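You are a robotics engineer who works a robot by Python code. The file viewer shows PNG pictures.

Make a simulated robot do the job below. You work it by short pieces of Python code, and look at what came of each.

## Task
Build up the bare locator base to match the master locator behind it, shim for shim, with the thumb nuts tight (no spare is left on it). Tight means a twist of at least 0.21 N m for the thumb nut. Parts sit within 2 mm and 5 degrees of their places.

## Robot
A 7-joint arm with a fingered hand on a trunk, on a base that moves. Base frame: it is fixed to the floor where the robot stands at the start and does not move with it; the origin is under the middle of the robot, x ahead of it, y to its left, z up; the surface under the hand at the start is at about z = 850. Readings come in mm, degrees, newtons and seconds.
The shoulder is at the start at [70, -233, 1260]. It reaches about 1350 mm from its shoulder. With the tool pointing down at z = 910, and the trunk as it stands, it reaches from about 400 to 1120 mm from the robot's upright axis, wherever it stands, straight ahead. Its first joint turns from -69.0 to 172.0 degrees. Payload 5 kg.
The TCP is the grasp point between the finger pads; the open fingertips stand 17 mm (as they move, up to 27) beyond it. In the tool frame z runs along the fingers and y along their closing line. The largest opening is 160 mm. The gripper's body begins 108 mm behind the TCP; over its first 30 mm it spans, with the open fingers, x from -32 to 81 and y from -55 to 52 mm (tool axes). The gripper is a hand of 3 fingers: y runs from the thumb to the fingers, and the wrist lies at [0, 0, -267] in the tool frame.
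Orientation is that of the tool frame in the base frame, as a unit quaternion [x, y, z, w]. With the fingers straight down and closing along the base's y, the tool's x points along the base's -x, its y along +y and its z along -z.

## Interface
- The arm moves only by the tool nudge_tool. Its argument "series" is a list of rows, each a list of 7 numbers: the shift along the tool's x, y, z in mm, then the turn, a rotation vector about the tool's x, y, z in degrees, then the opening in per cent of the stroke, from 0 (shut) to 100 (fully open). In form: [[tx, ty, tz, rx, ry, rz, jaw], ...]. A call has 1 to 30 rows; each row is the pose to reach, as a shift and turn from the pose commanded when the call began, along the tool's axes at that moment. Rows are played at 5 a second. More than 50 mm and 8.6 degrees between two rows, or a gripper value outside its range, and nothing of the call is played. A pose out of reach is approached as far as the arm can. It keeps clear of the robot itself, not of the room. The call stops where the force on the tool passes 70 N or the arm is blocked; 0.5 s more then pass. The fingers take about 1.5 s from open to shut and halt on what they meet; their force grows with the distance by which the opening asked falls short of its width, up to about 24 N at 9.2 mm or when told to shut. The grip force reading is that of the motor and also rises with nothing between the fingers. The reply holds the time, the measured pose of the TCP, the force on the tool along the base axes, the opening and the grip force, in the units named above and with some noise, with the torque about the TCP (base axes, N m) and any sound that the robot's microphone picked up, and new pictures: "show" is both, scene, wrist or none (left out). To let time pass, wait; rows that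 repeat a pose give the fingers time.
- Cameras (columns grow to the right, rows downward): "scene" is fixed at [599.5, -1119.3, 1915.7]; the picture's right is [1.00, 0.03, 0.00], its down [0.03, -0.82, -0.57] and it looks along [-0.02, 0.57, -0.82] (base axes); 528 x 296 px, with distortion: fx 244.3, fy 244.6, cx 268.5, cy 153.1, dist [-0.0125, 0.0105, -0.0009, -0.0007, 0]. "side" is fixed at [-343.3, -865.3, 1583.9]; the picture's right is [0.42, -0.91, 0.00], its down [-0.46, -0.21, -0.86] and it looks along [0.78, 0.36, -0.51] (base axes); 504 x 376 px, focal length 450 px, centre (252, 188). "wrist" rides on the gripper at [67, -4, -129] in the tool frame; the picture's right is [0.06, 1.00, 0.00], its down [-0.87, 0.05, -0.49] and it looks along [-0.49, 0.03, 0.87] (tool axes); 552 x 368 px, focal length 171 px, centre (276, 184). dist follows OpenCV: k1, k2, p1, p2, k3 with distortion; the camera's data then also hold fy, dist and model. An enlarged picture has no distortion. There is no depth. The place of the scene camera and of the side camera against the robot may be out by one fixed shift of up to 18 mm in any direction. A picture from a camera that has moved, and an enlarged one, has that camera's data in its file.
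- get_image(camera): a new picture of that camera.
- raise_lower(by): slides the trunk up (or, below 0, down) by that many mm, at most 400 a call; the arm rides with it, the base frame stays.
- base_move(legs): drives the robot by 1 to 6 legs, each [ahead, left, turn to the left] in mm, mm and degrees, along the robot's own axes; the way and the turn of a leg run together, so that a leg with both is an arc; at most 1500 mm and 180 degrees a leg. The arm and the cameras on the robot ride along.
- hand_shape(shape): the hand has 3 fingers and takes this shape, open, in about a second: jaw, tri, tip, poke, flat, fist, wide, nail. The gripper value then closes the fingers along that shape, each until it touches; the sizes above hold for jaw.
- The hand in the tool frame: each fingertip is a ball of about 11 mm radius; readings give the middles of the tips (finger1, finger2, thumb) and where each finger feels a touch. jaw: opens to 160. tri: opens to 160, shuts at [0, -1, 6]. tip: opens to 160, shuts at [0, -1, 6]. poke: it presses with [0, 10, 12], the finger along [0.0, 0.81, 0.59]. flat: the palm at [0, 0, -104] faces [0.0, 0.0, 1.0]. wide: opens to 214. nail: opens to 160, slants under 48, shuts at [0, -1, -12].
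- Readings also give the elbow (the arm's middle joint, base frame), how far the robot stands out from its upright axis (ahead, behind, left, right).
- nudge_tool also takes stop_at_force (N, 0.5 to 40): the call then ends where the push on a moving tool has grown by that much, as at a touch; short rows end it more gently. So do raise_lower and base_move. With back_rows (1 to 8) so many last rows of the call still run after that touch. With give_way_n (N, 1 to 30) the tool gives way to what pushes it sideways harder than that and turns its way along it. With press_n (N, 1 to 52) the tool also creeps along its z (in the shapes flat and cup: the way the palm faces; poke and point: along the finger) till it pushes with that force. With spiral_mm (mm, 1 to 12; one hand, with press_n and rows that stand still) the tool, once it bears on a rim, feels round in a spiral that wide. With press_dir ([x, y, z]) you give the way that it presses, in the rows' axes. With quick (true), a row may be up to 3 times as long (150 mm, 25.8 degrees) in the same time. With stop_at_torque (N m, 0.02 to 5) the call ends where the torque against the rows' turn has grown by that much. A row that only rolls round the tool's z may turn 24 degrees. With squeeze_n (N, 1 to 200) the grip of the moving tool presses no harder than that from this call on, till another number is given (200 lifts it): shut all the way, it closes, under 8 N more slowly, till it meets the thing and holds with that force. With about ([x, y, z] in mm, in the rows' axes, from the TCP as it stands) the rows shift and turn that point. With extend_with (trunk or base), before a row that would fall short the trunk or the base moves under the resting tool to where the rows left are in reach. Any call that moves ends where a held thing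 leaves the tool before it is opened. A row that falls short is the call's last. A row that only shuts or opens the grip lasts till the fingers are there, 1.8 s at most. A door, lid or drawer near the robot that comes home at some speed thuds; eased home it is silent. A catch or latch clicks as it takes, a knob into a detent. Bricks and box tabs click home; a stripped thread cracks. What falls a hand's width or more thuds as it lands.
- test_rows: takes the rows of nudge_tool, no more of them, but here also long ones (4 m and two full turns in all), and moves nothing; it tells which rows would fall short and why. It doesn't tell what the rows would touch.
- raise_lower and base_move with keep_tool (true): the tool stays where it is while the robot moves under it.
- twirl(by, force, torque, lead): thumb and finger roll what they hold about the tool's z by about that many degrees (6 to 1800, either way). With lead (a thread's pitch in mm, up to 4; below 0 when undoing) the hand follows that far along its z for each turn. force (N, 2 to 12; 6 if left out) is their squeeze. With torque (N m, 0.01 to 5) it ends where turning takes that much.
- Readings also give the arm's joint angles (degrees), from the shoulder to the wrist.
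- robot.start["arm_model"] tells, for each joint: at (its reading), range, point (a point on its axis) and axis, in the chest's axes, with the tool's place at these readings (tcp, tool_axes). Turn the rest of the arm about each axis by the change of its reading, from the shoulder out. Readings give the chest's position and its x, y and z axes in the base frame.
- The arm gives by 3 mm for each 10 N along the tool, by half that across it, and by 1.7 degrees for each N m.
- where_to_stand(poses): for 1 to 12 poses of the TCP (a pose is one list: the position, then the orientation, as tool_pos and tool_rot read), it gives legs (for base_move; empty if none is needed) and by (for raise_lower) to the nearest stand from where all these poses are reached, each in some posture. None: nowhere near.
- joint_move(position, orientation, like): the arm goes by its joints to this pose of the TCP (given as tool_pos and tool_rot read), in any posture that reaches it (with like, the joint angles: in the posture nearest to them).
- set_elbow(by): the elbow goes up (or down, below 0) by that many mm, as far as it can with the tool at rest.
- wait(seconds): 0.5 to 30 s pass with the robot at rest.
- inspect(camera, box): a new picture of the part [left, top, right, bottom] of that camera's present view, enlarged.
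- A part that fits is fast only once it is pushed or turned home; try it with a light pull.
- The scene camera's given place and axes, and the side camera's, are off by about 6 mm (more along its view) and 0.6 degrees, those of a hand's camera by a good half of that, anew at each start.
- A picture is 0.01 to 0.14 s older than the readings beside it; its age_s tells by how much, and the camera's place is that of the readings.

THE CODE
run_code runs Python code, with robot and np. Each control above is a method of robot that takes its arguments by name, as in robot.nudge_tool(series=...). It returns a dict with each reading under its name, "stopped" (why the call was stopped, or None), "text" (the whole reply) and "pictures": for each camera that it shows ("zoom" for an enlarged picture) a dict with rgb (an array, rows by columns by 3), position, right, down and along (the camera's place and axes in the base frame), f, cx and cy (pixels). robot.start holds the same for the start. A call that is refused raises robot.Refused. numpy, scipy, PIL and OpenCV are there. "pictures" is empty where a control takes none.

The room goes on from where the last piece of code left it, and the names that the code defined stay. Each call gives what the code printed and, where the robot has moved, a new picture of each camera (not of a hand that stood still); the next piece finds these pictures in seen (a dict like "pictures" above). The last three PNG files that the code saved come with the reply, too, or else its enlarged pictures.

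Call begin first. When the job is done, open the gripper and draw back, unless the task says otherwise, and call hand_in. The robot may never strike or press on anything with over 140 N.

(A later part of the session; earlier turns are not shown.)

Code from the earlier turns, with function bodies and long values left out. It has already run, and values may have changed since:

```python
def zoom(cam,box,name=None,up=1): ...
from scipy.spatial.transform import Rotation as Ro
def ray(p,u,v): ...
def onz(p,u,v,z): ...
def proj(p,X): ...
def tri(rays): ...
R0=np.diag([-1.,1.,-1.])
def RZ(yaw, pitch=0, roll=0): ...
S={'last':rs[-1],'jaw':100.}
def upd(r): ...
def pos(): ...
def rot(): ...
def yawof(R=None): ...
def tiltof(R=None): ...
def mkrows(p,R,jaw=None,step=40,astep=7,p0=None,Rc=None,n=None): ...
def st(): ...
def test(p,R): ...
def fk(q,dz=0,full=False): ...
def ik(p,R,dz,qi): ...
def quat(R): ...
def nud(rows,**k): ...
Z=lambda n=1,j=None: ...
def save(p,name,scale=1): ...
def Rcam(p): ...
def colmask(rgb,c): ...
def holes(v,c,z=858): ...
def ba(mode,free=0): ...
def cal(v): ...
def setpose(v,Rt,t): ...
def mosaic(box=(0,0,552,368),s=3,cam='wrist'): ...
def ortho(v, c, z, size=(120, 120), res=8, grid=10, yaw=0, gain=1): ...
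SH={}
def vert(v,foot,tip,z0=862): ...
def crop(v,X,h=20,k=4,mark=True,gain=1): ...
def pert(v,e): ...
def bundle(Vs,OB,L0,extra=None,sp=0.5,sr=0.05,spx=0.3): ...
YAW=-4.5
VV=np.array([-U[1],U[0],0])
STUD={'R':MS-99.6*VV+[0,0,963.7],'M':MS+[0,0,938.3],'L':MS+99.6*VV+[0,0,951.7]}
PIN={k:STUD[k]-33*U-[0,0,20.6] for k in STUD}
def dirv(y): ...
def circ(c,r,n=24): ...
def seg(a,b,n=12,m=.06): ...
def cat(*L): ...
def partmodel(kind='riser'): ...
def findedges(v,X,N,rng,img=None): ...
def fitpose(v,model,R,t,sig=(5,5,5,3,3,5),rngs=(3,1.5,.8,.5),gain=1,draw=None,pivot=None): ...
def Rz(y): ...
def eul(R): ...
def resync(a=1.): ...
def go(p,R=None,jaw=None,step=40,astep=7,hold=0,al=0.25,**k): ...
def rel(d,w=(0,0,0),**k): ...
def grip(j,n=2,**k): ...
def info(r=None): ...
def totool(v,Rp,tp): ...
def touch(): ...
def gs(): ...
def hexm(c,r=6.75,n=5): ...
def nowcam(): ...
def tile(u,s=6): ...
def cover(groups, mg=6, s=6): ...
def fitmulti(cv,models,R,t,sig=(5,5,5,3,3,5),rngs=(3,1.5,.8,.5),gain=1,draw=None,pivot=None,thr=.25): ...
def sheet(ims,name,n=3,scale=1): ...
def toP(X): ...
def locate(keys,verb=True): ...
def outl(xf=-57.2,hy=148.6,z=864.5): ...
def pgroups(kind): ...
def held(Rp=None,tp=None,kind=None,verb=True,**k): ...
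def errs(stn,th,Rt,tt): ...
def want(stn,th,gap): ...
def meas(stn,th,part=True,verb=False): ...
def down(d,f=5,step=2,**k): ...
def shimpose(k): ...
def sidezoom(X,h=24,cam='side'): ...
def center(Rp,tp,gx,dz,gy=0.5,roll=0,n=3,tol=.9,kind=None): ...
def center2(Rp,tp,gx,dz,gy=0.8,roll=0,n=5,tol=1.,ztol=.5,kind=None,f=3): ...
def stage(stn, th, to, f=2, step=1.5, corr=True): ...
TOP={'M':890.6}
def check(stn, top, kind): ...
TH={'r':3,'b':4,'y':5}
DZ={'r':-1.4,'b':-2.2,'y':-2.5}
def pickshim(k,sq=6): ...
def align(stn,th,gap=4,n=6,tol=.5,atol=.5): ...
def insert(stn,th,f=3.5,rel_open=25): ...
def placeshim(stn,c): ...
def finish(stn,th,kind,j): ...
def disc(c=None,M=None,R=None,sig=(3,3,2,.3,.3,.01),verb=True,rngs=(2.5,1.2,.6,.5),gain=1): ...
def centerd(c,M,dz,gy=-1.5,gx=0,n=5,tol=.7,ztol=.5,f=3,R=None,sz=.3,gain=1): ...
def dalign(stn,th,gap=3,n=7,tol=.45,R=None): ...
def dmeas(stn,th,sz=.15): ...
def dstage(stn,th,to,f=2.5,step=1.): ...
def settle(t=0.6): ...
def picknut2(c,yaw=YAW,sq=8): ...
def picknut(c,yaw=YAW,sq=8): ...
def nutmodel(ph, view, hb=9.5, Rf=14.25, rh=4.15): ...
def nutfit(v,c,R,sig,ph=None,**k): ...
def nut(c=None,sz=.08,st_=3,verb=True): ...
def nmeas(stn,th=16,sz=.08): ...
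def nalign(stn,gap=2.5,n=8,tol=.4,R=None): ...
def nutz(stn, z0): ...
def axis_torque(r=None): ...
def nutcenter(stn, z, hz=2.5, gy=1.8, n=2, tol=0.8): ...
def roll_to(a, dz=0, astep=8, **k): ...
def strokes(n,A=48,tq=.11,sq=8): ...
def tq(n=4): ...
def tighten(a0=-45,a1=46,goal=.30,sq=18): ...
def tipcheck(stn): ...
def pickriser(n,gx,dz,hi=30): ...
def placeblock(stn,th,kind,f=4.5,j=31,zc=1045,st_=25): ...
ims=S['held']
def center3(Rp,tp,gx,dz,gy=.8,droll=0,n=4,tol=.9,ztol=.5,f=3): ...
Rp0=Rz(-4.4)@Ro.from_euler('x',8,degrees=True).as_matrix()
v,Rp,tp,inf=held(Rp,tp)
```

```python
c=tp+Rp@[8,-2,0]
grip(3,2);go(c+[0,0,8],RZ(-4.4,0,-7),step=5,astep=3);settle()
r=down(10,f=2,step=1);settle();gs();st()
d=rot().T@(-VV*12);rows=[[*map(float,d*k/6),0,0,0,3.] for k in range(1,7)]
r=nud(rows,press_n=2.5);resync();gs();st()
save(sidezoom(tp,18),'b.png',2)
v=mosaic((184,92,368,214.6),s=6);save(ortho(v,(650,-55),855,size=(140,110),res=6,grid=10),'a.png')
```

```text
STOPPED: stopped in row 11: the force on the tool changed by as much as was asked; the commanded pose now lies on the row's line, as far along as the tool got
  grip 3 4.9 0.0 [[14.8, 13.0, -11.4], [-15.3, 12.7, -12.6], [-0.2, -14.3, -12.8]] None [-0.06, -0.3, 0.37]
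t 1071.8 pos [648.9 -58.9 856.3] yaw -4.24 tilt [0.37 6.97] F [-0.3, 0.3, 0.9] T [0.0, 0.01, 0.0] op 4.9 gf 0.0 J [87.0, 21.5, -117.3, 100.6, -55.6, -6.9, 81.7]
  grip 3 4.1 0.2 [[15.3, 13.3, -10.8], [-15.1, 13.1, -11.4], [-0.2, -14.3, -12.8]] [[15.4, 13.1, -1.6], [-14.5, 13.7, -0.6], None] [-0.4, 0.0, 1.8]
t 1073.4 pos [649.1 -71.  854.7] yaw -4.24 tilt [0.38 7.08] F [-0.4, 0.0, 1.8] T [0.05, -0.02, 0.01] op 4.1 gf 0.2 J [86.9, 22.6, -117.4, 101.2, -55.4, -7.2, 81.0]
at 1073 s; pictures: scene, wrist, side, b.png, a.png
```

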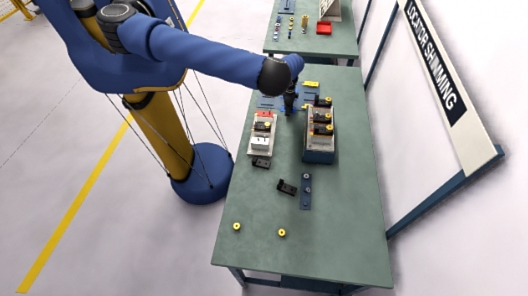

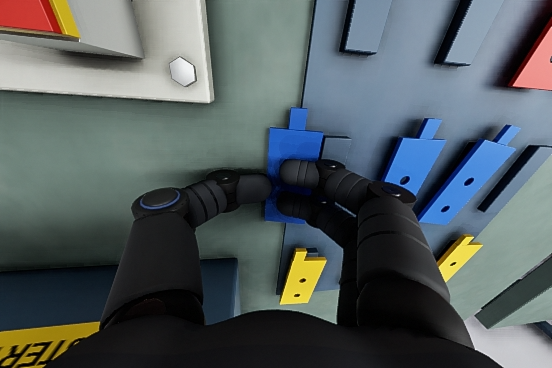

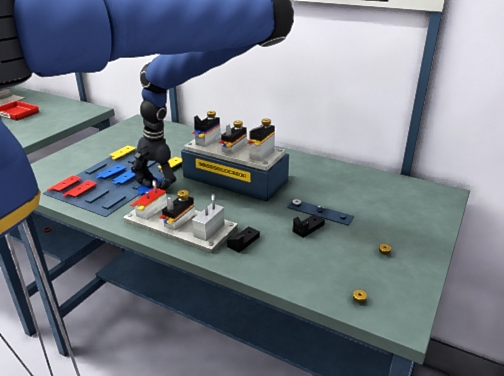

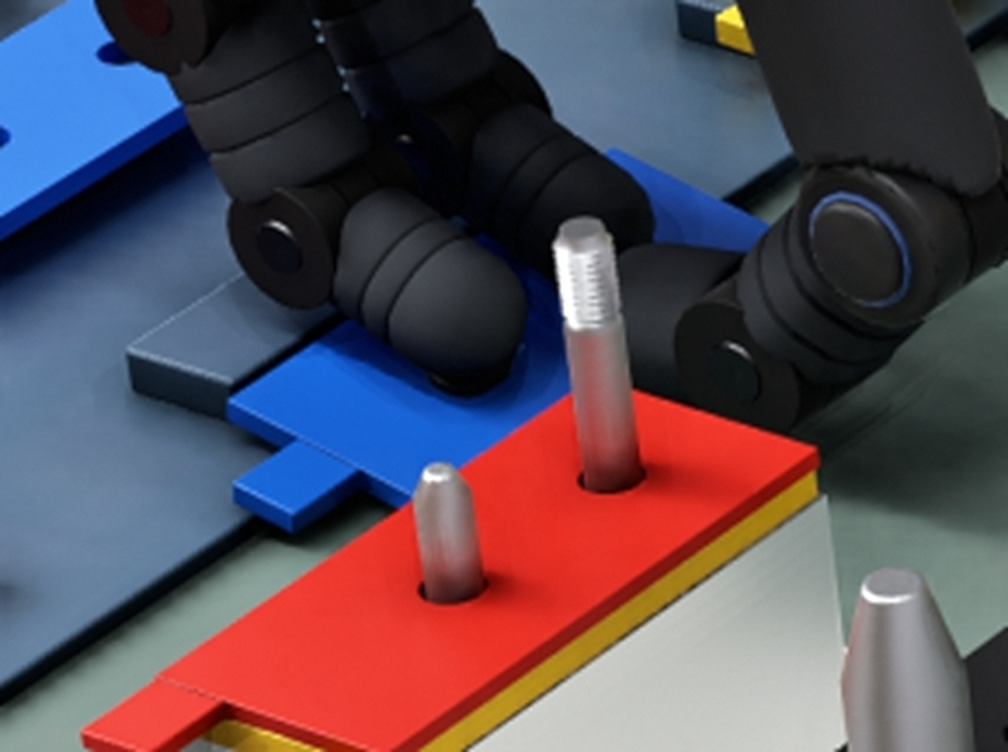

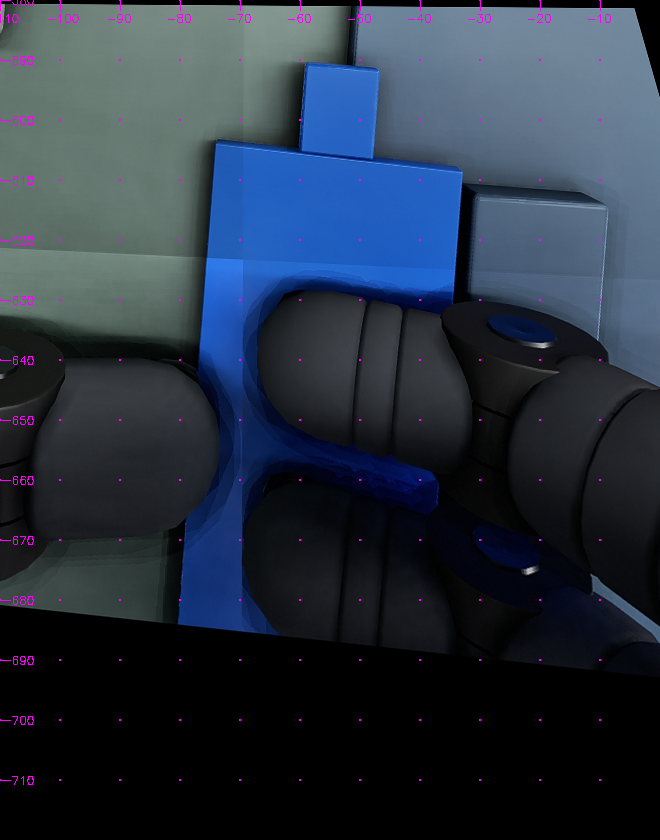

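```python
rel([0,0,25],step=6);go([650,-100,1010],YAW,step=20)
upd(robot.hand_shape(shape='jaw'));grip(100,2,squeeze_n=200);resync();gs()
c=np.array([649.5,-57.5,856.]);Rd=RZ(-4.4,0,7)
T=c+[0,0,11]-Rd@[0,90.3,6.5];print(T,T+Rd@[0,-92,5],T+Rd@[81,-4,-115])
go(T+[0,0,130],Rd,step=25);go(T+[0,0,10],Rd,step=15,stop_at_force=5);settle();st()
r=down(14,f=2.5,step=1);settle();gs()
d=rot().T@(-VV*12);rows=[[*map(float,d*k/6),0,0,0,100.] for k in range(1,7)]
r=nud(rows,press_n=2.5,press_dir=[float(x) for x in rot().T@[0,0,-1]]);resync();gs();st()
save(sidezoom(c,22),'b.png',2)
```

```text
grip 100 160.1 0.1 [[14.4, 90.2, 6.1], [-15.3, 91.8, 5.9], [0.4, -92.3, 4.6]] None [0.39, -0.24, 0.03]
[ 642.68 -146.07  884.46] [ 635.63 -237.73  890.71] [ 562.69 -129.84  999.09]
t 1084.7 pos [ 642.6 -147.   893.5] yaw -4.48 tilt [-0.5  -6.97] F [-0.5, -0.6, 0.5] T [0.04, 0.01, 0.02] op 160.1 gf 0.1 J [92.9, 20.2, -121.9, 103.1, -66.4, -4.9, 86.4]
  STOPPED: stopped in row 14: the force on the tool changed by as much as was asked; the commanded pose now lies on the row's line, as far along as the tool got
  grip 100 159.9 0.1 [[15.1, 90.7, 6.2], [-15.3, 91.8, 5.9], [0.4, -92.3, 4.6]] [[15.8, 95.2, 14.6], [-15.2, 92.0, 16.2], None] [-0.26, 0.07, 1.95]
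  grip 100 159.5 0.1 [[14.8, 88.7, 5.5], [-14.4, 89.5, 5.6], [0.4, -92.3, 4.6]] [[17.0, 99.5, 14.5], None, None] [0.2, -0.6, 0.0]
t 1090.3 pos [ 641.1 -158.2  883.3] yaw -4.36 tilt [-0.49 -6.74] F [0.2, -0.6, 0.0] T [0.03, 0.01, -0.01] op 159.5 gf 0.1 J [92.1, 21.3, -122.2, 103.1, -65.8, -5.9, 85.4]
at 1090 s; pictures: scene, wrist, side, b.png
```

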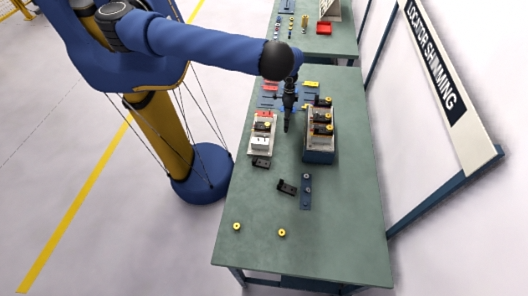

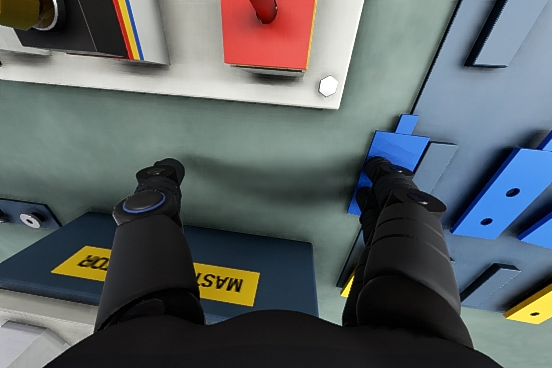

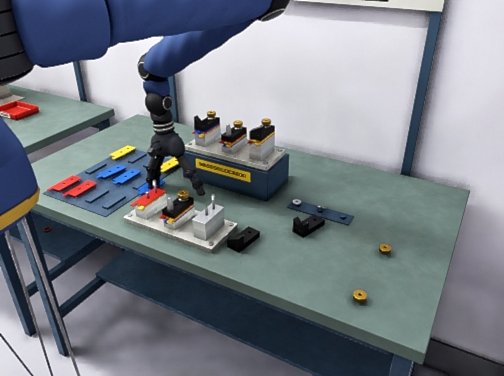

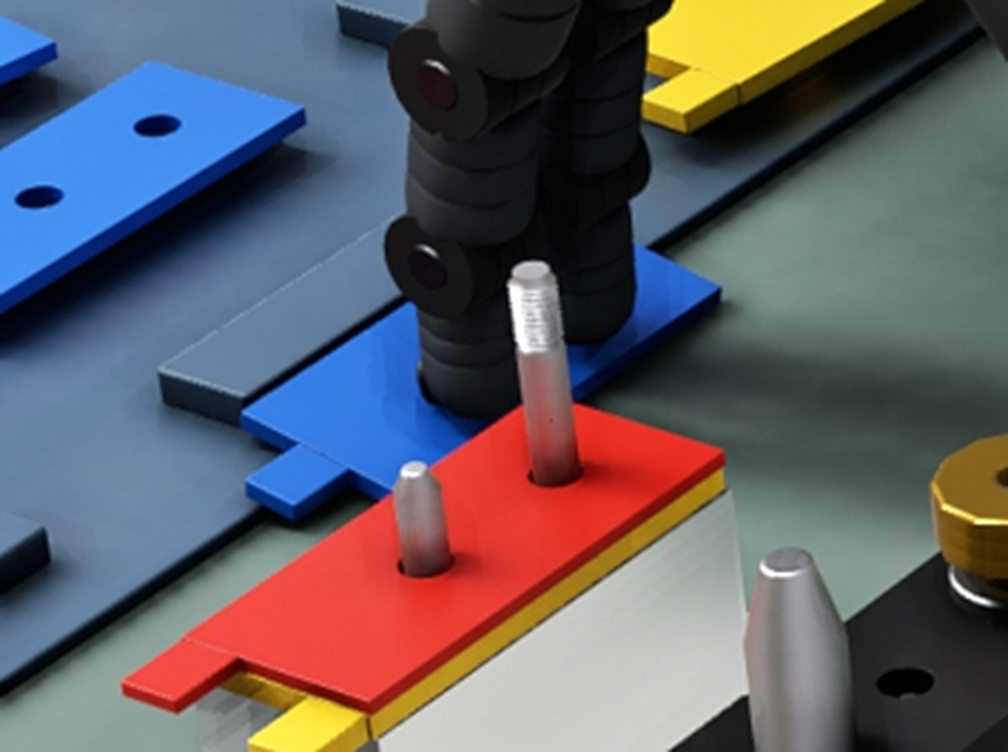

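```python
rel([0,0,30],step=8);rel([0,0,100],step=25)
upd(robot.hand_shape(shape='wide'));grip(100,2);resync();gs()
ft=np.mean(S['last']['fingertips'][:2],0)
c=np.array([649.5,-56.5,856.]);Rd=RZ(-4.4,0,3)
T=c+[0,0,11]-Rd@ft;print(T,T+Rd@S['last']['fingertips'][2],T+Rd@[81,-4,-115])
go(T+[0,0,130],Rd,step=25);go(T+[0,0,12],Rd,step=15,stop_at_force=5);settle();st()
r=down(16,f=2.5,step=1);settle();gs()
d=rot().T@(-VV*12);rows=[[*map(float,d*k/8),0,0,0,100.] for k in range(1,9)]
r=nud(rows,press_n=3,press_dir=[float(x) for x in rot().T@[0,0,-1]]);resync();gs();st()
save(sidezoom(c,22),'b.png',2)
```

```text
grip 100 214.0 0.0 [[14.6, 117.9, -11.7], [-15.1, 118.1, -10.7], [0.6, -118.1, -15.4]] None [-0.08, 0.21, 0.09]
[ 640.17 -174.56  861.99] [ 630.58 -291.3   883.55] [ 559.56 -166.32  977.04]
t 1101.2 pos [ 639.6 -172.5  877.4] yaw -4.47 tilt [-0.34 -2.74] F [0.4, -0.8, -0.5] T [0.0, -0.01, 0.03] op 214.0 gf 0.2 J [91.8, 25.6, -121.6, 104.9, -62.6, -6.5, 82.2]
  STOPPED: stopped in row 17: the force on the tool changed by as much as was asked; the commanded pose now lies on the row's line, as far along as the tool got
  grip 100 214.0 0.0 [[15.5, 119.1, -11.6], [-15.7, 119.0, -12.0], [0.6, -118.1, -15.4]] [[15.7, 119.1, -2.1], [-14.3, 118.5, -1.8], None] [-0.24, -0.64, 1.25]
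  grip 100 213.5 0.1 [[15.5, 119.1, -11.6], [-15.4, 117.9, -11.6], [-0.1, -119.1, -15.4]] [[14.7, 121.2, -2.7], [-14.7, 119.8, -2.7], None] [-0.2, 0.8, 1.9]
t 1108.1 pos [ 642.1 -184.2  859.2] yaw -4.48 tilt [-0.44 -2.39] F [-0.2, 0.8, 1.9] T [0.18, -0.02, 0.01] op 213.5 gf 0.1 J [90.5, 26.8, -121.9, 104.1, -61.5, -7.5, 80.3]
at 1108 s; pictures: scene, wrist, side, b.png
```

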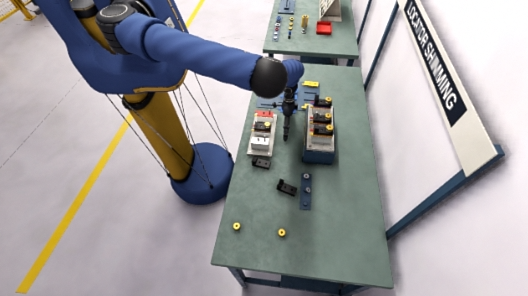

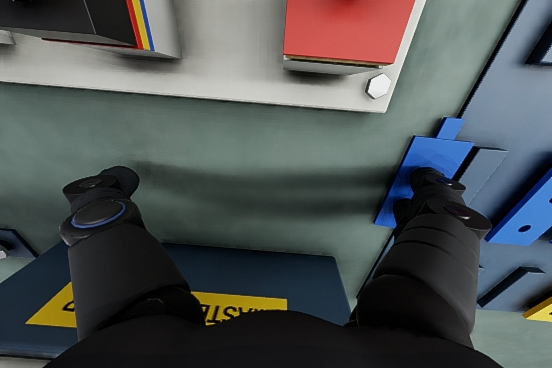

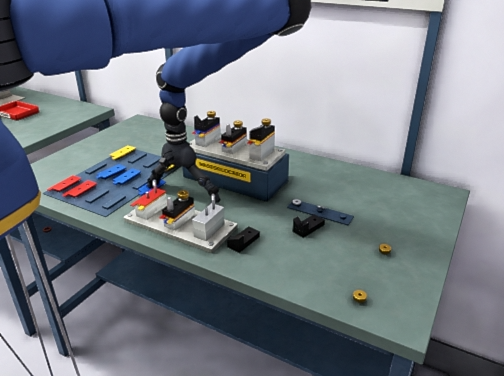

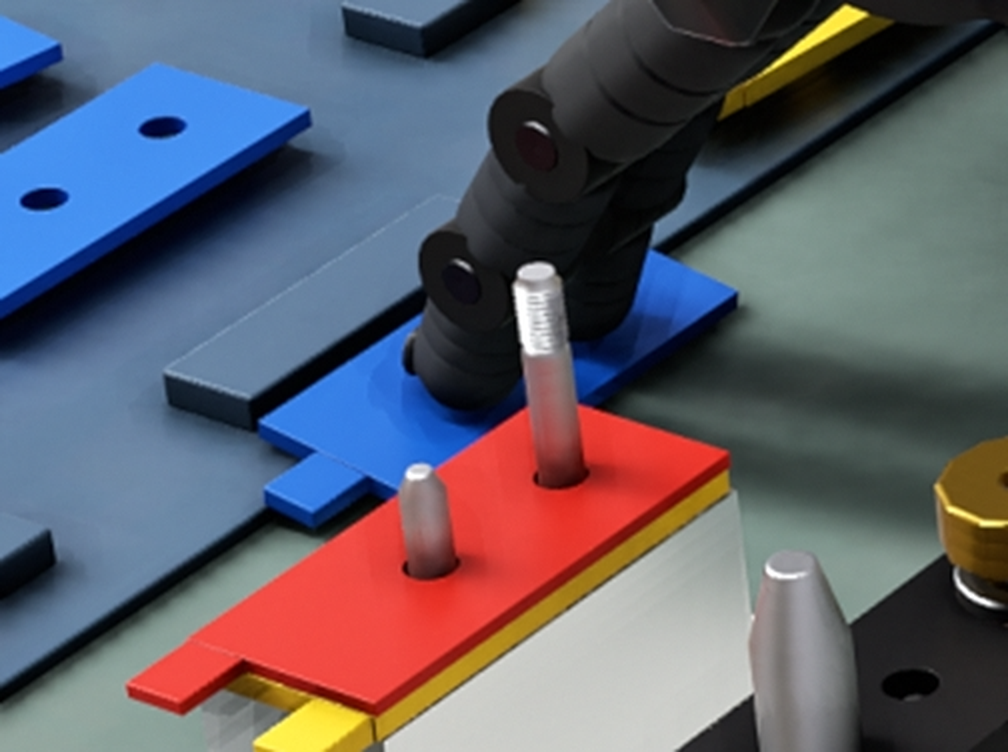

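```python
pd=[float(x) for x in rot().T@[0,0,-1]]
r=nud(Z(5),press_n=5,press_dir=pd);resync();gs()
d=rot().T@(-VV*18);rows=[[*map(float,d*k/14),0,0,0,100.] for k in range(1,15)]
r=nud(rows,press_n=5,press_dir=pd);resync();gs();st()
save(sidezoom(c,22),'b.png',2)
v=mosaic((368,92,552,276),s=3);save(ortho(v,(650,-65),853,size=(140,110),res=6,grid=10),'a.png')
```

```text
grip 100 213.3 0.0 [[15.5, 119.1, -11.6], [-14.8, 116.7, -11.7], [-0.1, -119.1, -15.4]] [[15.4, 121.1, -2.2], [-15.3, 119.8, -1.6], None] [0.0, -0.22, 3.71]
  grip 100 213.3 0.0 [[14.6, 116.9, -10.3], [-14.9, 120.0, -12.7], [-0.1, -119.1, -15.4]] [[14.8, 122.7, -2.2], [-14.5, 121.8, -4.2], None] [0.3, -0.4, 3.5]
t 1112.7 pos [ 639.1 -202.1  855. ] yaw -4.36 tilt [-0.43 -2.16] F [0.3, -0.4, 3.5] T [0.44, -0.02, 0.06] op 213.3 gf 0.0 J [90.2, 28.6, -122.2, 104.5, -60.9, -8.0, 78.8]
at 1113 s; pictures: scene, wrist, side, b.png, a.png
```

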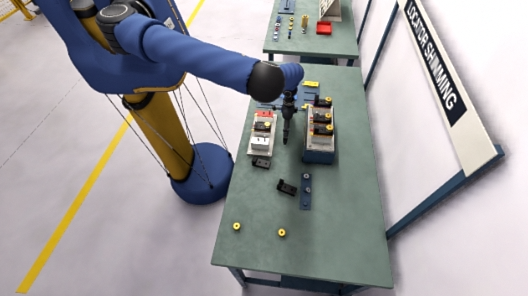

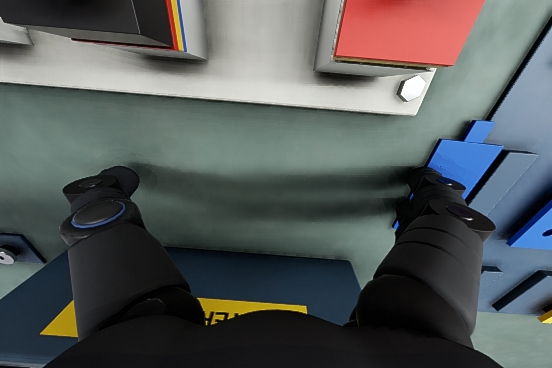

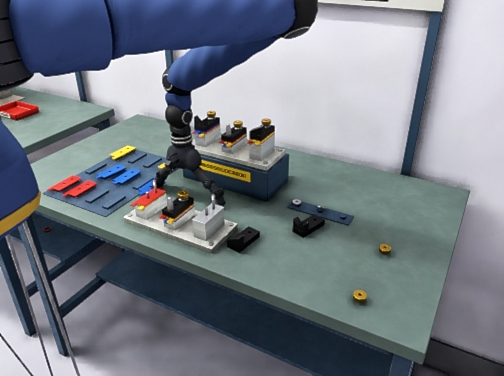

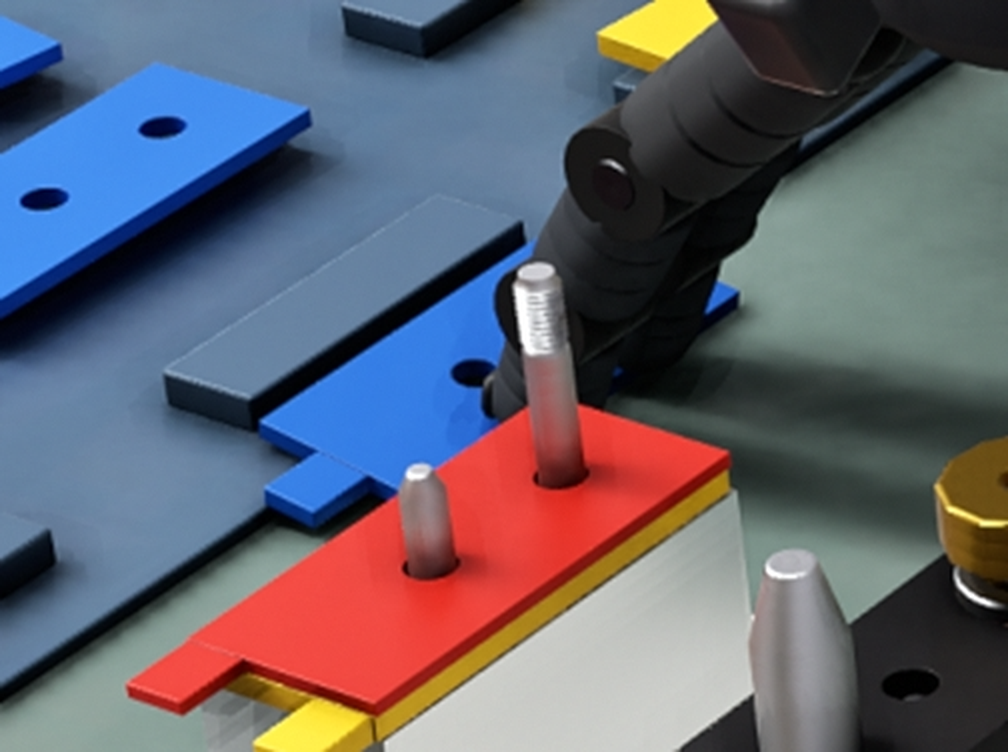

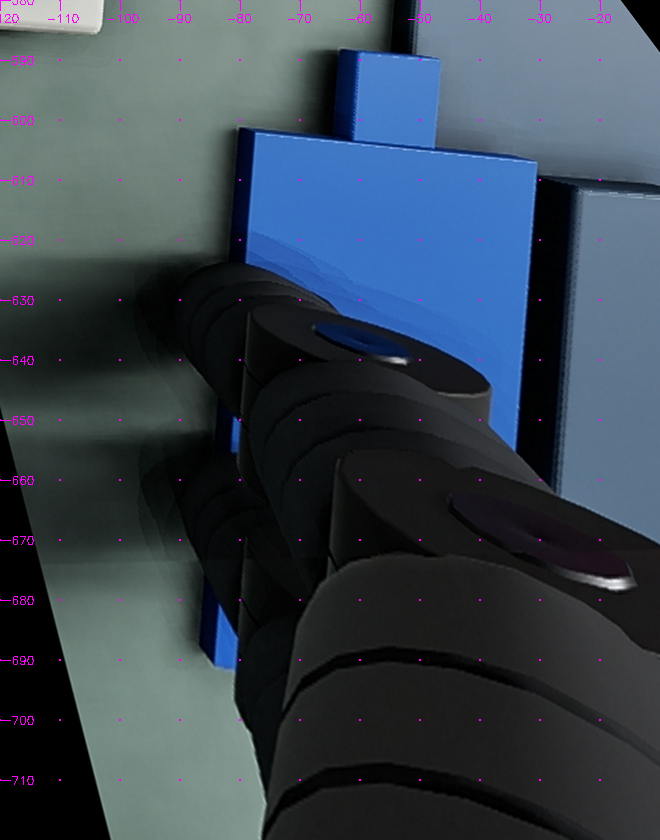

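```python
rel([0,0,30],step=6);rel([0,0,110],step=25);go([650,-75,1010],YAW,step=25)
upd(robot.hand_shape(shape='jaw'));grip(40,2);resync();gs()
go([650,-70,900],YAW,step=20);settle()
Rp0=Rz(-4.4)@Ro.from_euler('x',9,degrees=True).as_matrix()
v,Rp,tp,inf=held(Rp0,np.array([641,-60,855.5]),'shim');v,Rp,tp,inf=held(Rp,tp)
print('high edge',tp+Rp@[8,20,0],'low edge',tp+Rp@[8,-20,0])
v=mosaic((184,92,368,214.6),s=6);save(ortho(v,(650,-50),859,size=(120,90),res=7,grid=5),'a.png')
```

```text
off by [ 1.8 -0.4 -4.8]
  grip 40 63.7 0.1 [[14.4, 42.2, 6.3], [-14.8, 41.7, 5.8], [-0.2, -44.8, 5.8]] None [0.11, -0.02, -0.13]
  part [641.84 -59.94 854.75] [-4.44 -0.02  9.34] in tool [ 8.08  8.57 46.39] [0.07 0.19 9.64] 0.97 0.117
  part [641.86 -59.94 854.73] [-4.44 -0.01  9.35] in tool [ 8.06  8.57 46.41] [0.07 0.2  9.65] 0.95 0.111
high edge [651.36 -40.89 857.98] low edge [648.31 -80.24 851.48]
at 1123 s; pictures: scene, wrist, side, a.png
```

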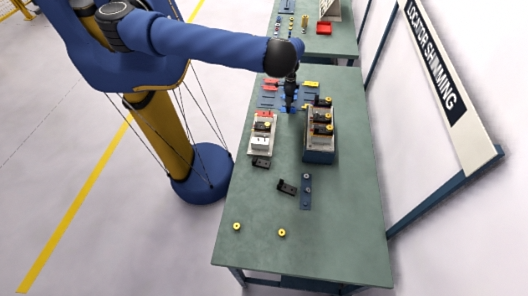

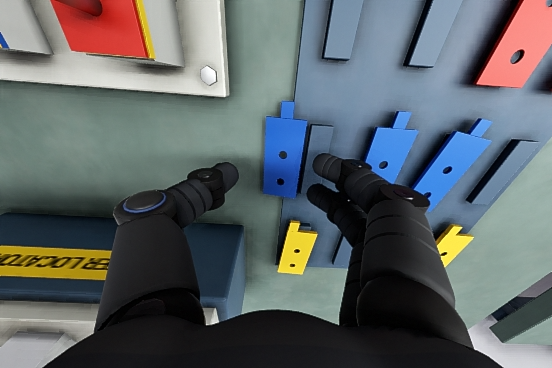

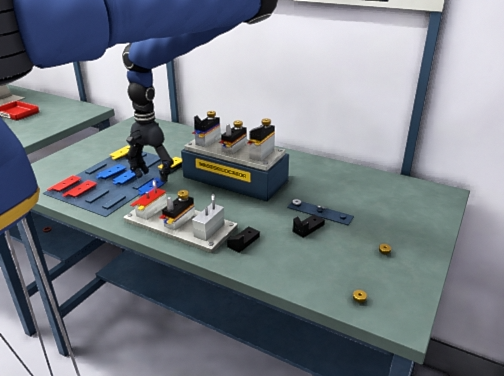

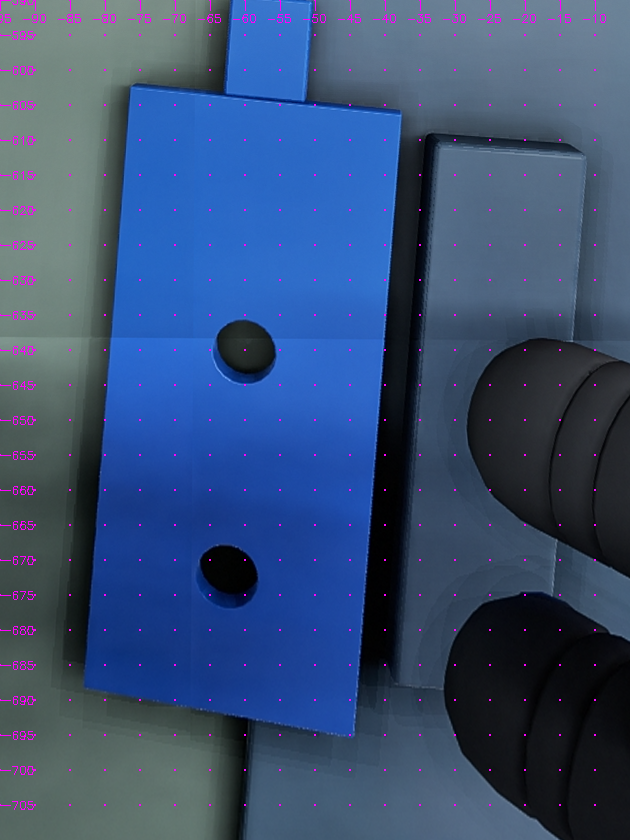

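```python
grip(30,2);gs()
e=tp+Rp@[8,20,0];Rd=RZ(-4.44)
T=e+2.8*VV-33.3*VV;T[2]=885
d=T-v['t'];rel(d,step=10);settle()
v,Rp,tp,inf=held(Rp,tp);e=tp+Rp@[8,20,0];T=e+2.8*VV-33.3*VV;T[2]=883;rel((T-v['t'])*.8,step=3);settle();v,Rp,tp,inf=held(Rp,tp);print('edge in tool',v['Rt'].T@(tp+Rp@[8,20,0]-v['t']))
r=down(12,f=2.5,step=.8);settle();gs();v,Rp,tp,inf=held(Rp,tp)
d=rot().T@(-VV*10);rows=[[*map(float,d*k/10),0,0,0,30.] for k in range(1,11)]
r=nud(rows,press_n=1.5);resync();settle();gs();st()
v,Rp,tp,inf=held(Rp,tp-8*VV,rngs=(5,3,1.5,.8,.5));sheet(S['held'],'a.png');save(sidezoom(c,22),'b.png',2)
```

```text
grip 30 47.2 0.1 [[14.8, 35.5, 7.4], [-14.9, 34.3, 6.1], [0.1, -35.1, 5.8]] None [0.05, -0.05, -0.13]
  part [641.66 -59.54 854.77] [-4.46  0.01  9.32] in tool [ 7.12 11.   30.33] [0.04 0.26 9.65] 0.93 0.108
  part [642.07 -59.71 854.65] [-4.43 -0.08  9.25] in tool [ 7.92  9.86 29.06] [0.05 0.25 9.59] 0.93 0.095
edge in tool [-0.08 29.59 25.76]
  STOPPED: stopped in row 8: the force on the tool changed by as much as was asked; the commanded pose now lies on the row's line, as far along as the tool got
  grip 30 47.4 0.1 [[14.9, 33.7, 5.5], [-14.9, 34.3, 6.1], [0.0, -36.0, 5.2]] [[21.4, 33.8, 18.4], [-8.5, 33.8, 17.2], None] [-0.25, -2.06, 2.06]
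  part [641.96 -59.44 855.  ] [-4.49 -0.02  9.28] in tool [ 8.69 10.17 25.07] [0.01 0.14 9.4 ] 0.91 0.106
  grip 30 48.6 0.0 [[15.5, 33.8, 5.9], [-15.1, 35.1, 5.9], [0.0, -36.0, 5.2]] [None, [-11.0, 33.7, 17.9], None] [0.3, -0.01, 0.45]
t 1132.6 pos [648.6 -78.6 877.5] yaw -4.59 tilt [ 0.22 -0.12] F [-0.5, 0.4, 0.4] T [0.0, 0.02, 0.01] op 48.6 gf 0.0 J [88.9, 19.1, -117.6, 100.5, -62.8, -6.4, 85.1]
  part [648.59 -65.61 844.01] [-4.82 -0.57  6.66] in tool [ 1.2  13.02 33.38] [-0.25 -0.3   6.81] 0.41 0.074
at 1133 s; pictures: scene, wrist, side, a.png, b.png
```

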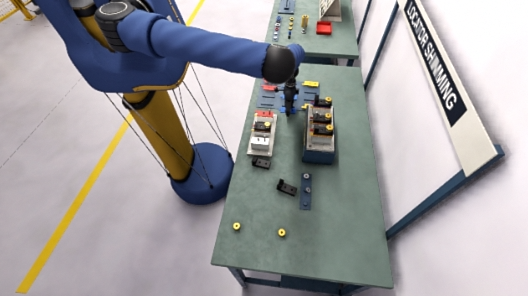

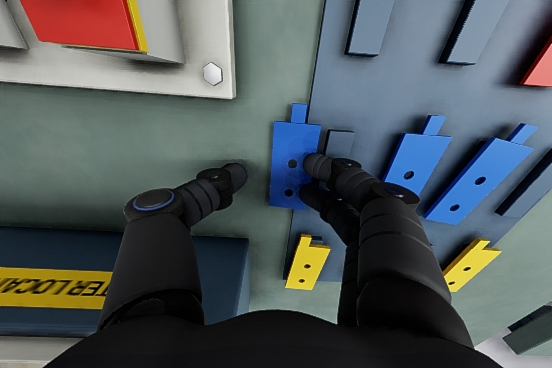

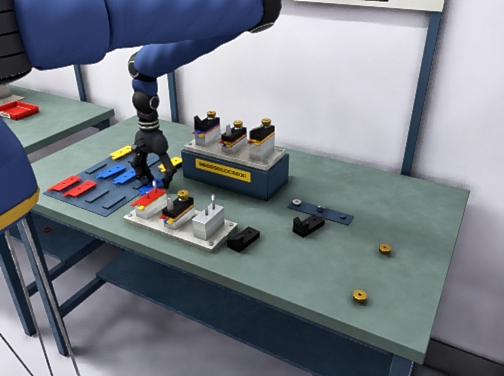

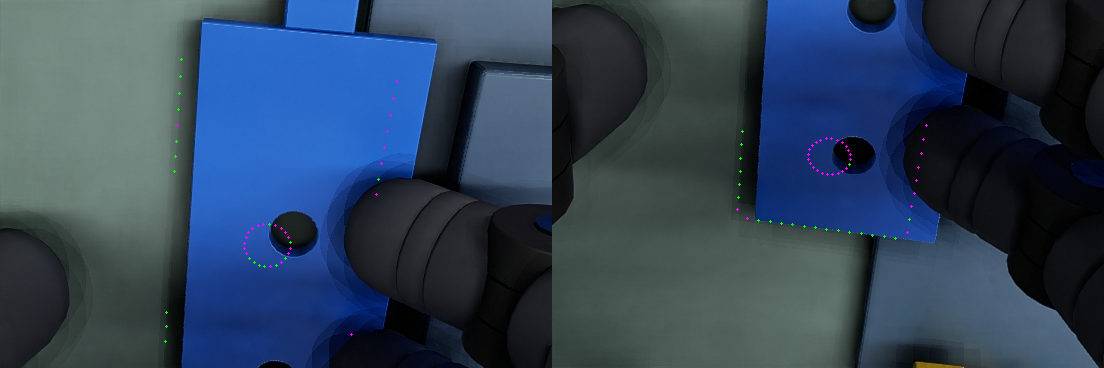

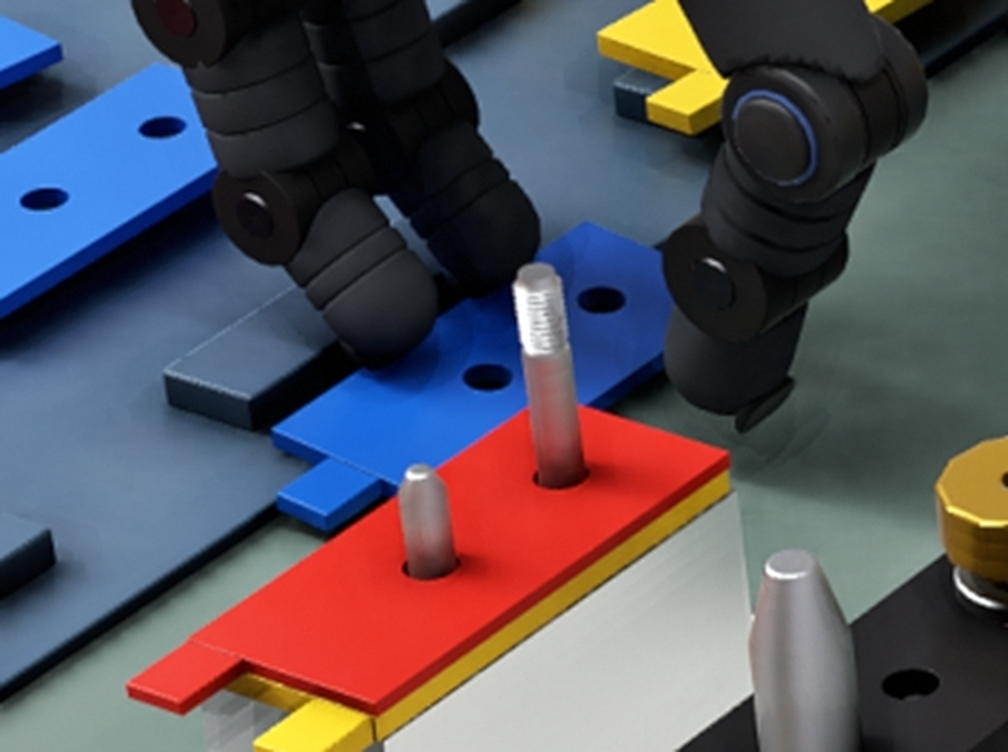

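```python
r=rel([0,0,25],step=6)
r=rel([0,0,40],step=15)
print(st())
import inspect as _i
print(SH)
```

```text
t 1135.0 pos [647.7 -80.2 942.8] yaw -4.59 tilt [ 0.34 -0.13] F [0.1, 0.2, -0.3] T [0.02, 0.0, 0.01] op 48.9 gf 0.0 J [94.2, 20.5, -115.4, 105.1, -66.1, -2.8, 88.1]
None
{'r4': (array([564.74, 192.96, 862.1 ]), array([531.73, 195.54, 862.1 ])), 'r3': (array([559.3 , 122.92, 862.02]), array([526.27, 125.49, 862.04])), 'r2': (array([563.08,  57.49, 861.97]), array([529.97,  58.15, 861.99])), 'r1': (array([548.09, -12.51, 861.92]), array([514.99, -10.81, 861.9 ])), 'b4': (array([691.39, 181.12, 863.  ]), array([658.35, 183.69, 863.03])), 'b3': (array([689.61, 108.21, 862.95]), array([657.43, 116.1 , 862.97])), 'b2': (array([683.98,  42.78, 862.94]), array([650.95,  45.35, 862.91])), 'b1': (array([678.56, -27.33, 862.92]), array([645.52, -24.73, 862.92])), 'y4': (array([824.56, 171.91, 864.07]), array([791.7 , 175.81, 864.01])), 'y3': (array([819.69, 102.73, 863.87]), array([786.59, 105.32, 863.94])), 'y2': (array([822.2 ,  24.73, 863.83]), array([789.39,  28.93, 863.81])), 'y1': (array([816.94, -43.3 , 864.39]), array([784.52, -38.27, 864.06]))}
at 1135 s; pictures: scene, wrist, side
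```

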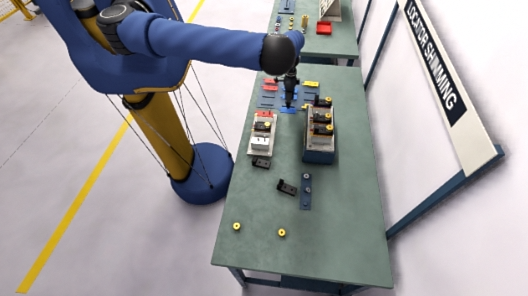

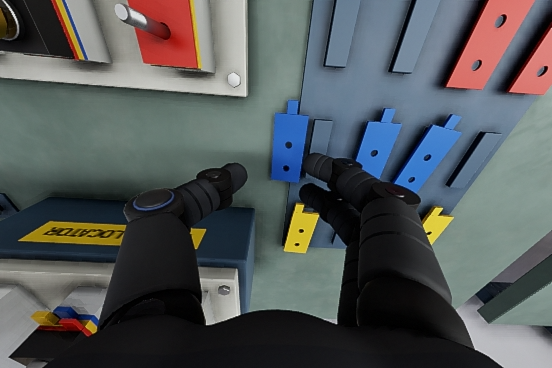

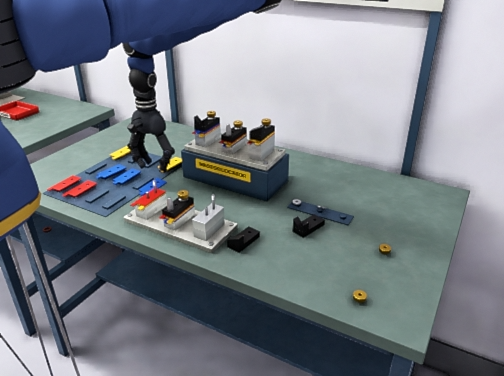

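```python
v,Rp,tp,inf=held(RZ(-4,0,0)@R0.T@Ro.from_euler('x',8,degrees=True).as_matrix() if False else Rz(-4)@Ro.from_euler('x',8,degrees=True).as_matrix(),np.array([642,-62.5,854.]),'shim')
r=robot.inspect(camera='wrist',box=[250,90,350,200])
from PIL import Image
Image.fromarray(r['pictures']['zoom']['rgb']).save('z1.png')
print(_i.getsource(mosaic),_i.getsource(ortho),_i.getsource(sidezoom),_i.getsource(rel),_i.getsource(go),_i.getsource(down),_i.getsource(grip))
print(DZ,TH,TOP,STUD,PIN)
```

```text
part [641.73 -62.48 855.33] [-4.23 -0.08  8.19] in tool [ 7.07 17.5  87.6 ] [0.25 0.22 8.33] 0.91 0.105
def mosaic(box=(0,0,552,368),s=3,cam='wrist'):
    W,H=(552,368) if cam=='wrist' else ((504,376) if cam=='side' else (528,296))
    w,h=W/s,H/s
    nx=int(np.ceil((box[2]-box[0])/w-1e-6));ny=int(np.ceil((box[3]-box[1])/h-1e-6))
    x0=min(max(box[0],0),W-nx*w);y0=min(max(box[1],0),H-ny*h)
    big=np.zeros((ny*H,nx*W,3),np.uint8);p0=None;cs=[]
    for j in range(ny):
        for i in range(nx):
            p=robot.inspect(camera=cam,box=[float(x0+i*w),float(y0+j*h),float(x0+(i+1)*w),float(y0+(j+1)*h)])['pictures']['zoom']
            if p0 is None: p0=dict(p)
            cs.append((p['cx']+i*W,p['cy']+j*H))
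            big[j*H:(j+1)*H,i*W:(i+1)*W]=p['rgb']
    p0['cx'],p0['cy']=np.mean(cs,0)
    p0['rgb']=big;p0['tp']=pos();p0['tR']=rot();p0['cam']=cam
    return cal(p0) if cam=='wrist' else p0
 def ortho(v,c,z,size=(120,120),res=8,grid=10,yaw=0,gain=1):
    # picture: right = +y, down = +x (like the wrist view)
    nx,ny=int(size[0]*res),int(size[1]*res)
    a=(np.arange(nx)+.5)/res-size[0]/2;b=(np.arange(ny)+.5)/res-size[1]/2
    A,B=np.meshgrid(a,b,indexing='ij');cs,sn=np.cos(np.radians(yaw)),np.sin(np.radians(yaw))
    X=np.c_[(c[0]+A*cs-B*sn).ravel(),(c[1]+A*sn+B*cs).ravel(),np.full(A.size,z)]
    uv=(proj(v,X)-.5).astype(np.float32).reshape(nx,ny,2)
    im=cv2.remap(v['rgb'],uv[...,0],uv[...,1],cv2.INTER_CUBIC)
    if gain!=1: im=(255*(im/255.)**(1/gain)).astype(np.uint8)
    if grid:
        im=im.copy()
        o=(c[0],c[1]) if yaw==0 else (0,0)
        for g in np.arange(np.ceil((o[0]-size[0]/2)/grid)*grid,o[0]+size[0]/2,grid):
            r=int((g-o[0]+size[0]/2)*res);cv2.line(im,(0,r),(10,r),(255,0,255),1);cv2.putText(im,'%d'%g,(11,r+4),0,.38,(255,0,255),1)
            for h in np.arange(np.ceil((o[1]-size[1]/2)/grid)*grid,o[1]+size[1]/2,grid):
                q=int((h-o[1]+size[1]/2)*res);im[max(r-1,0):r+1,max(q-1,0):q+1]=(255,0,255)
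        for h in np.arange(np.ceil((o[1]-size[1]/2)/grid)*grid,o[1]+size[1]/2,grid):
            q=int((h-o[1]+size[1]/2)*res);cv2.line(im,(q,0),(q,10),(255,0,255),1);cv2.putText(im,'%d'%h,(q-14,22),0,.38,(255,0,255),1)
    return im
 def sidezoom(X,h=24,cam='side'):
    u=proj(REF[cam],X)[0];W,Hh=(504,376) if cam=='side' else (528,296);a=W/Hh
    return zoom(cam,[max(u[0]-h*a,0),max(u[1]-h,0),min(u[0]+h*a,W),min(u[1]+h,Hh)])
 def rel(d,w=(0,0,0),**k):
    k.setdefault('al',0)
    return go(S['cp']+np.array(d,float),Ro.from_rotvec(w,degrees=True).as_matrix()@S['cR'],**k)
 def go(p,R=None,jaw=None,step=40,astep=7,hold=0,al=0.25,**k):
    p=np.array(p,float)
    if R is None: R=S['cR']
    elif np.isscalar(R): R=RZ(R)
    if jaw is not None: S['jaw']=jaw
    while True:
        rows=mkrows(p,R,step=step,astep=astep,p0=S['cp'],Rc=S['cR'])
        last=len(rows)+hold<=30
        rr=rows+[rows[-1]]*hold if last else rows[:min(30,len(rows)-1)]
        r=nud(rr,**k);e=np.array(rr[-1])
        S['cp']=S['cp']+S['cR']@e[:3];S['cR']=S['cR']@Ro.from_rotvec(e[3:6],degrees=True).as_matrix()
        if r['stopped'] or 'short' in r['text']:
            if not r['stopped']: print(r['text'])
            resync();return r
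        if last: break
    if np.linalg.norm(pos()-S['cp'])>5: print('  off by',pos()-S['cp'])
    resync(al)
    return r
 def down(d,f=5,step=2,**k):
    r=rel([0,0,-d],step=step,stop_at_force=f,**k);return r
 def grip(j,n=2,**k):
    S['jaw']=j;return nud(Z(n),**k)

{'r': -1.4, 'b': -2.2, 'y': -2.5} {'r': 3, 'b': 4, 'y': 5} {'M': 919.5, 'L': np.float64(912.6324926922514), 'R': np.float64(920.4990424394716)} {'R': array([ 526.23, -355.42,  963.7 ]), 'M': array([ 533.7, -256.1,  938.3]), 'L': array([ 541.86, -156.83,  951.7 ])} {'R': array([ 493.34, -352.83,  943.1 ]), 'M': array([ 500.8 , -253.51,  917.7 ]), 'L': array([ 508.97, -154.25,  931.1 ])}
at 1135 s; pictures: z1.png
```

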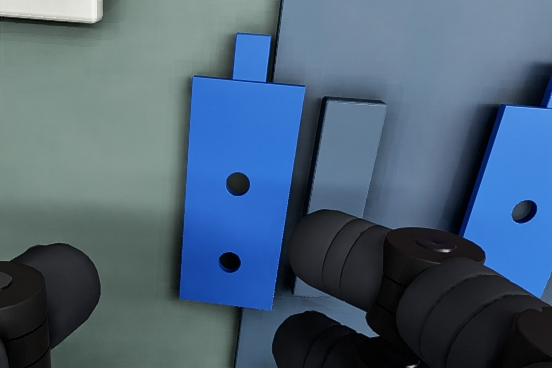

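```python
B1=(Rp.copy(),tp.copy())
go([648,-62,1000],step=25)
robot.hand_shape(shape='nail');grip(25,2,squeeze_n=200);resync()
go([650,-66,900],RZ(-4.2),step=25);settle()
v,Rp,tp,inf=center3(B1[0],B1[1],8,20,n=2,ztol=1.5)
v,Rp,tp,inf=center3(Rp,tp,8,5,n=2,ztol=1.)
print(st(),S['last']['text'])
```

```text
part [640.92 -62.39 855.13] [-4.21 -0.08  8.32] in tool [ 8.56  4.19 46.64] [-0.25 -0.32  8.01] 0.92 0.112
  part [641.45 -62.35 853.87] [-4.27 -0.21  8.27] in tool [ 8.49 -1.82 19.35] [0.17 0.07 0.45] 0.92 0.099
  part [641.35 -62.45 855.  ] [-4.26 -0.14  8.34] in tool [ 7.44 -1.27 19.26] [ 0.24 -0.03 -0.07] 0.92 0.094
  part [641.35 -62.46 855.03] [-4.25 -0.11  8.36] in tool [ 7.43 -1.27 19.24] [ 0.24 -0.01 -0.06] 0.93 0.094
  part [641.54 -61.61 855.26] [-4.27 -0.1   8.19] in tool [ 8.7  -0.29  3.95] [ 0.19 -0.01 -0.17] 0.96 0.099
  part [641.86 -61.72 854.19] [-4.19 -0.08  8.2 ] in tool [ 7.58 -0.4   5.11] [-0.29 -0.15 -0.24] 0.94 0.096
t 1148.8 pos [650.1 -62.5 859.7] yaw -3.90 tilt [0.51 8.33] F [0.0, -0.9, -0.1] T [0.0, 0.02, 0.0] op 39.2 gf 0.1 J [85.9, 23.3, -115.6, 101.2, -55.6, -7.7, 79.8]
None clock: 1148.8
tool_pos: [650.1, -62.5, 859.7]
tool_rot: [0.034, 0.997, 0.073, 0.002]
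wrist_force: [0.0, -0.9, -0.1]
mean force: [0.0, 0.0, -0.18]
wrist_torque: [0.0, 0.02, 0.0]
opening: 39.2
gripper_force: 0.1
shape: nail
fingertips: [[14.9, 29.6, -12.4], [-15.2, 31.2, -11.2], [0.8, -32.2, -13.2]]
joint angles: [85.9, 23.3, -115.6, 101.2, -55.6, -7.7, 79.8]
elbow: [559.0, -484.6, 1410.4]
trunk travel left (down, up): [-854.0, 86.0]
robot x, y, heading: [-44.1, -63.1, 0.3]
stands out: [763.0, 280.0, 280.0, 518.0]
chest position: [-33.0, -68.9, 1464.0]
chest axes: [[1.0, 0.0067, -0.005], [-0.0067, 1.0, 0.0028], [0.005, -0.0028, 1.0]]
at 1149 s; pictures: scene, wrist, side, 2383_zoom.png, 2386_zoom.png, 2387_zoom.png
```

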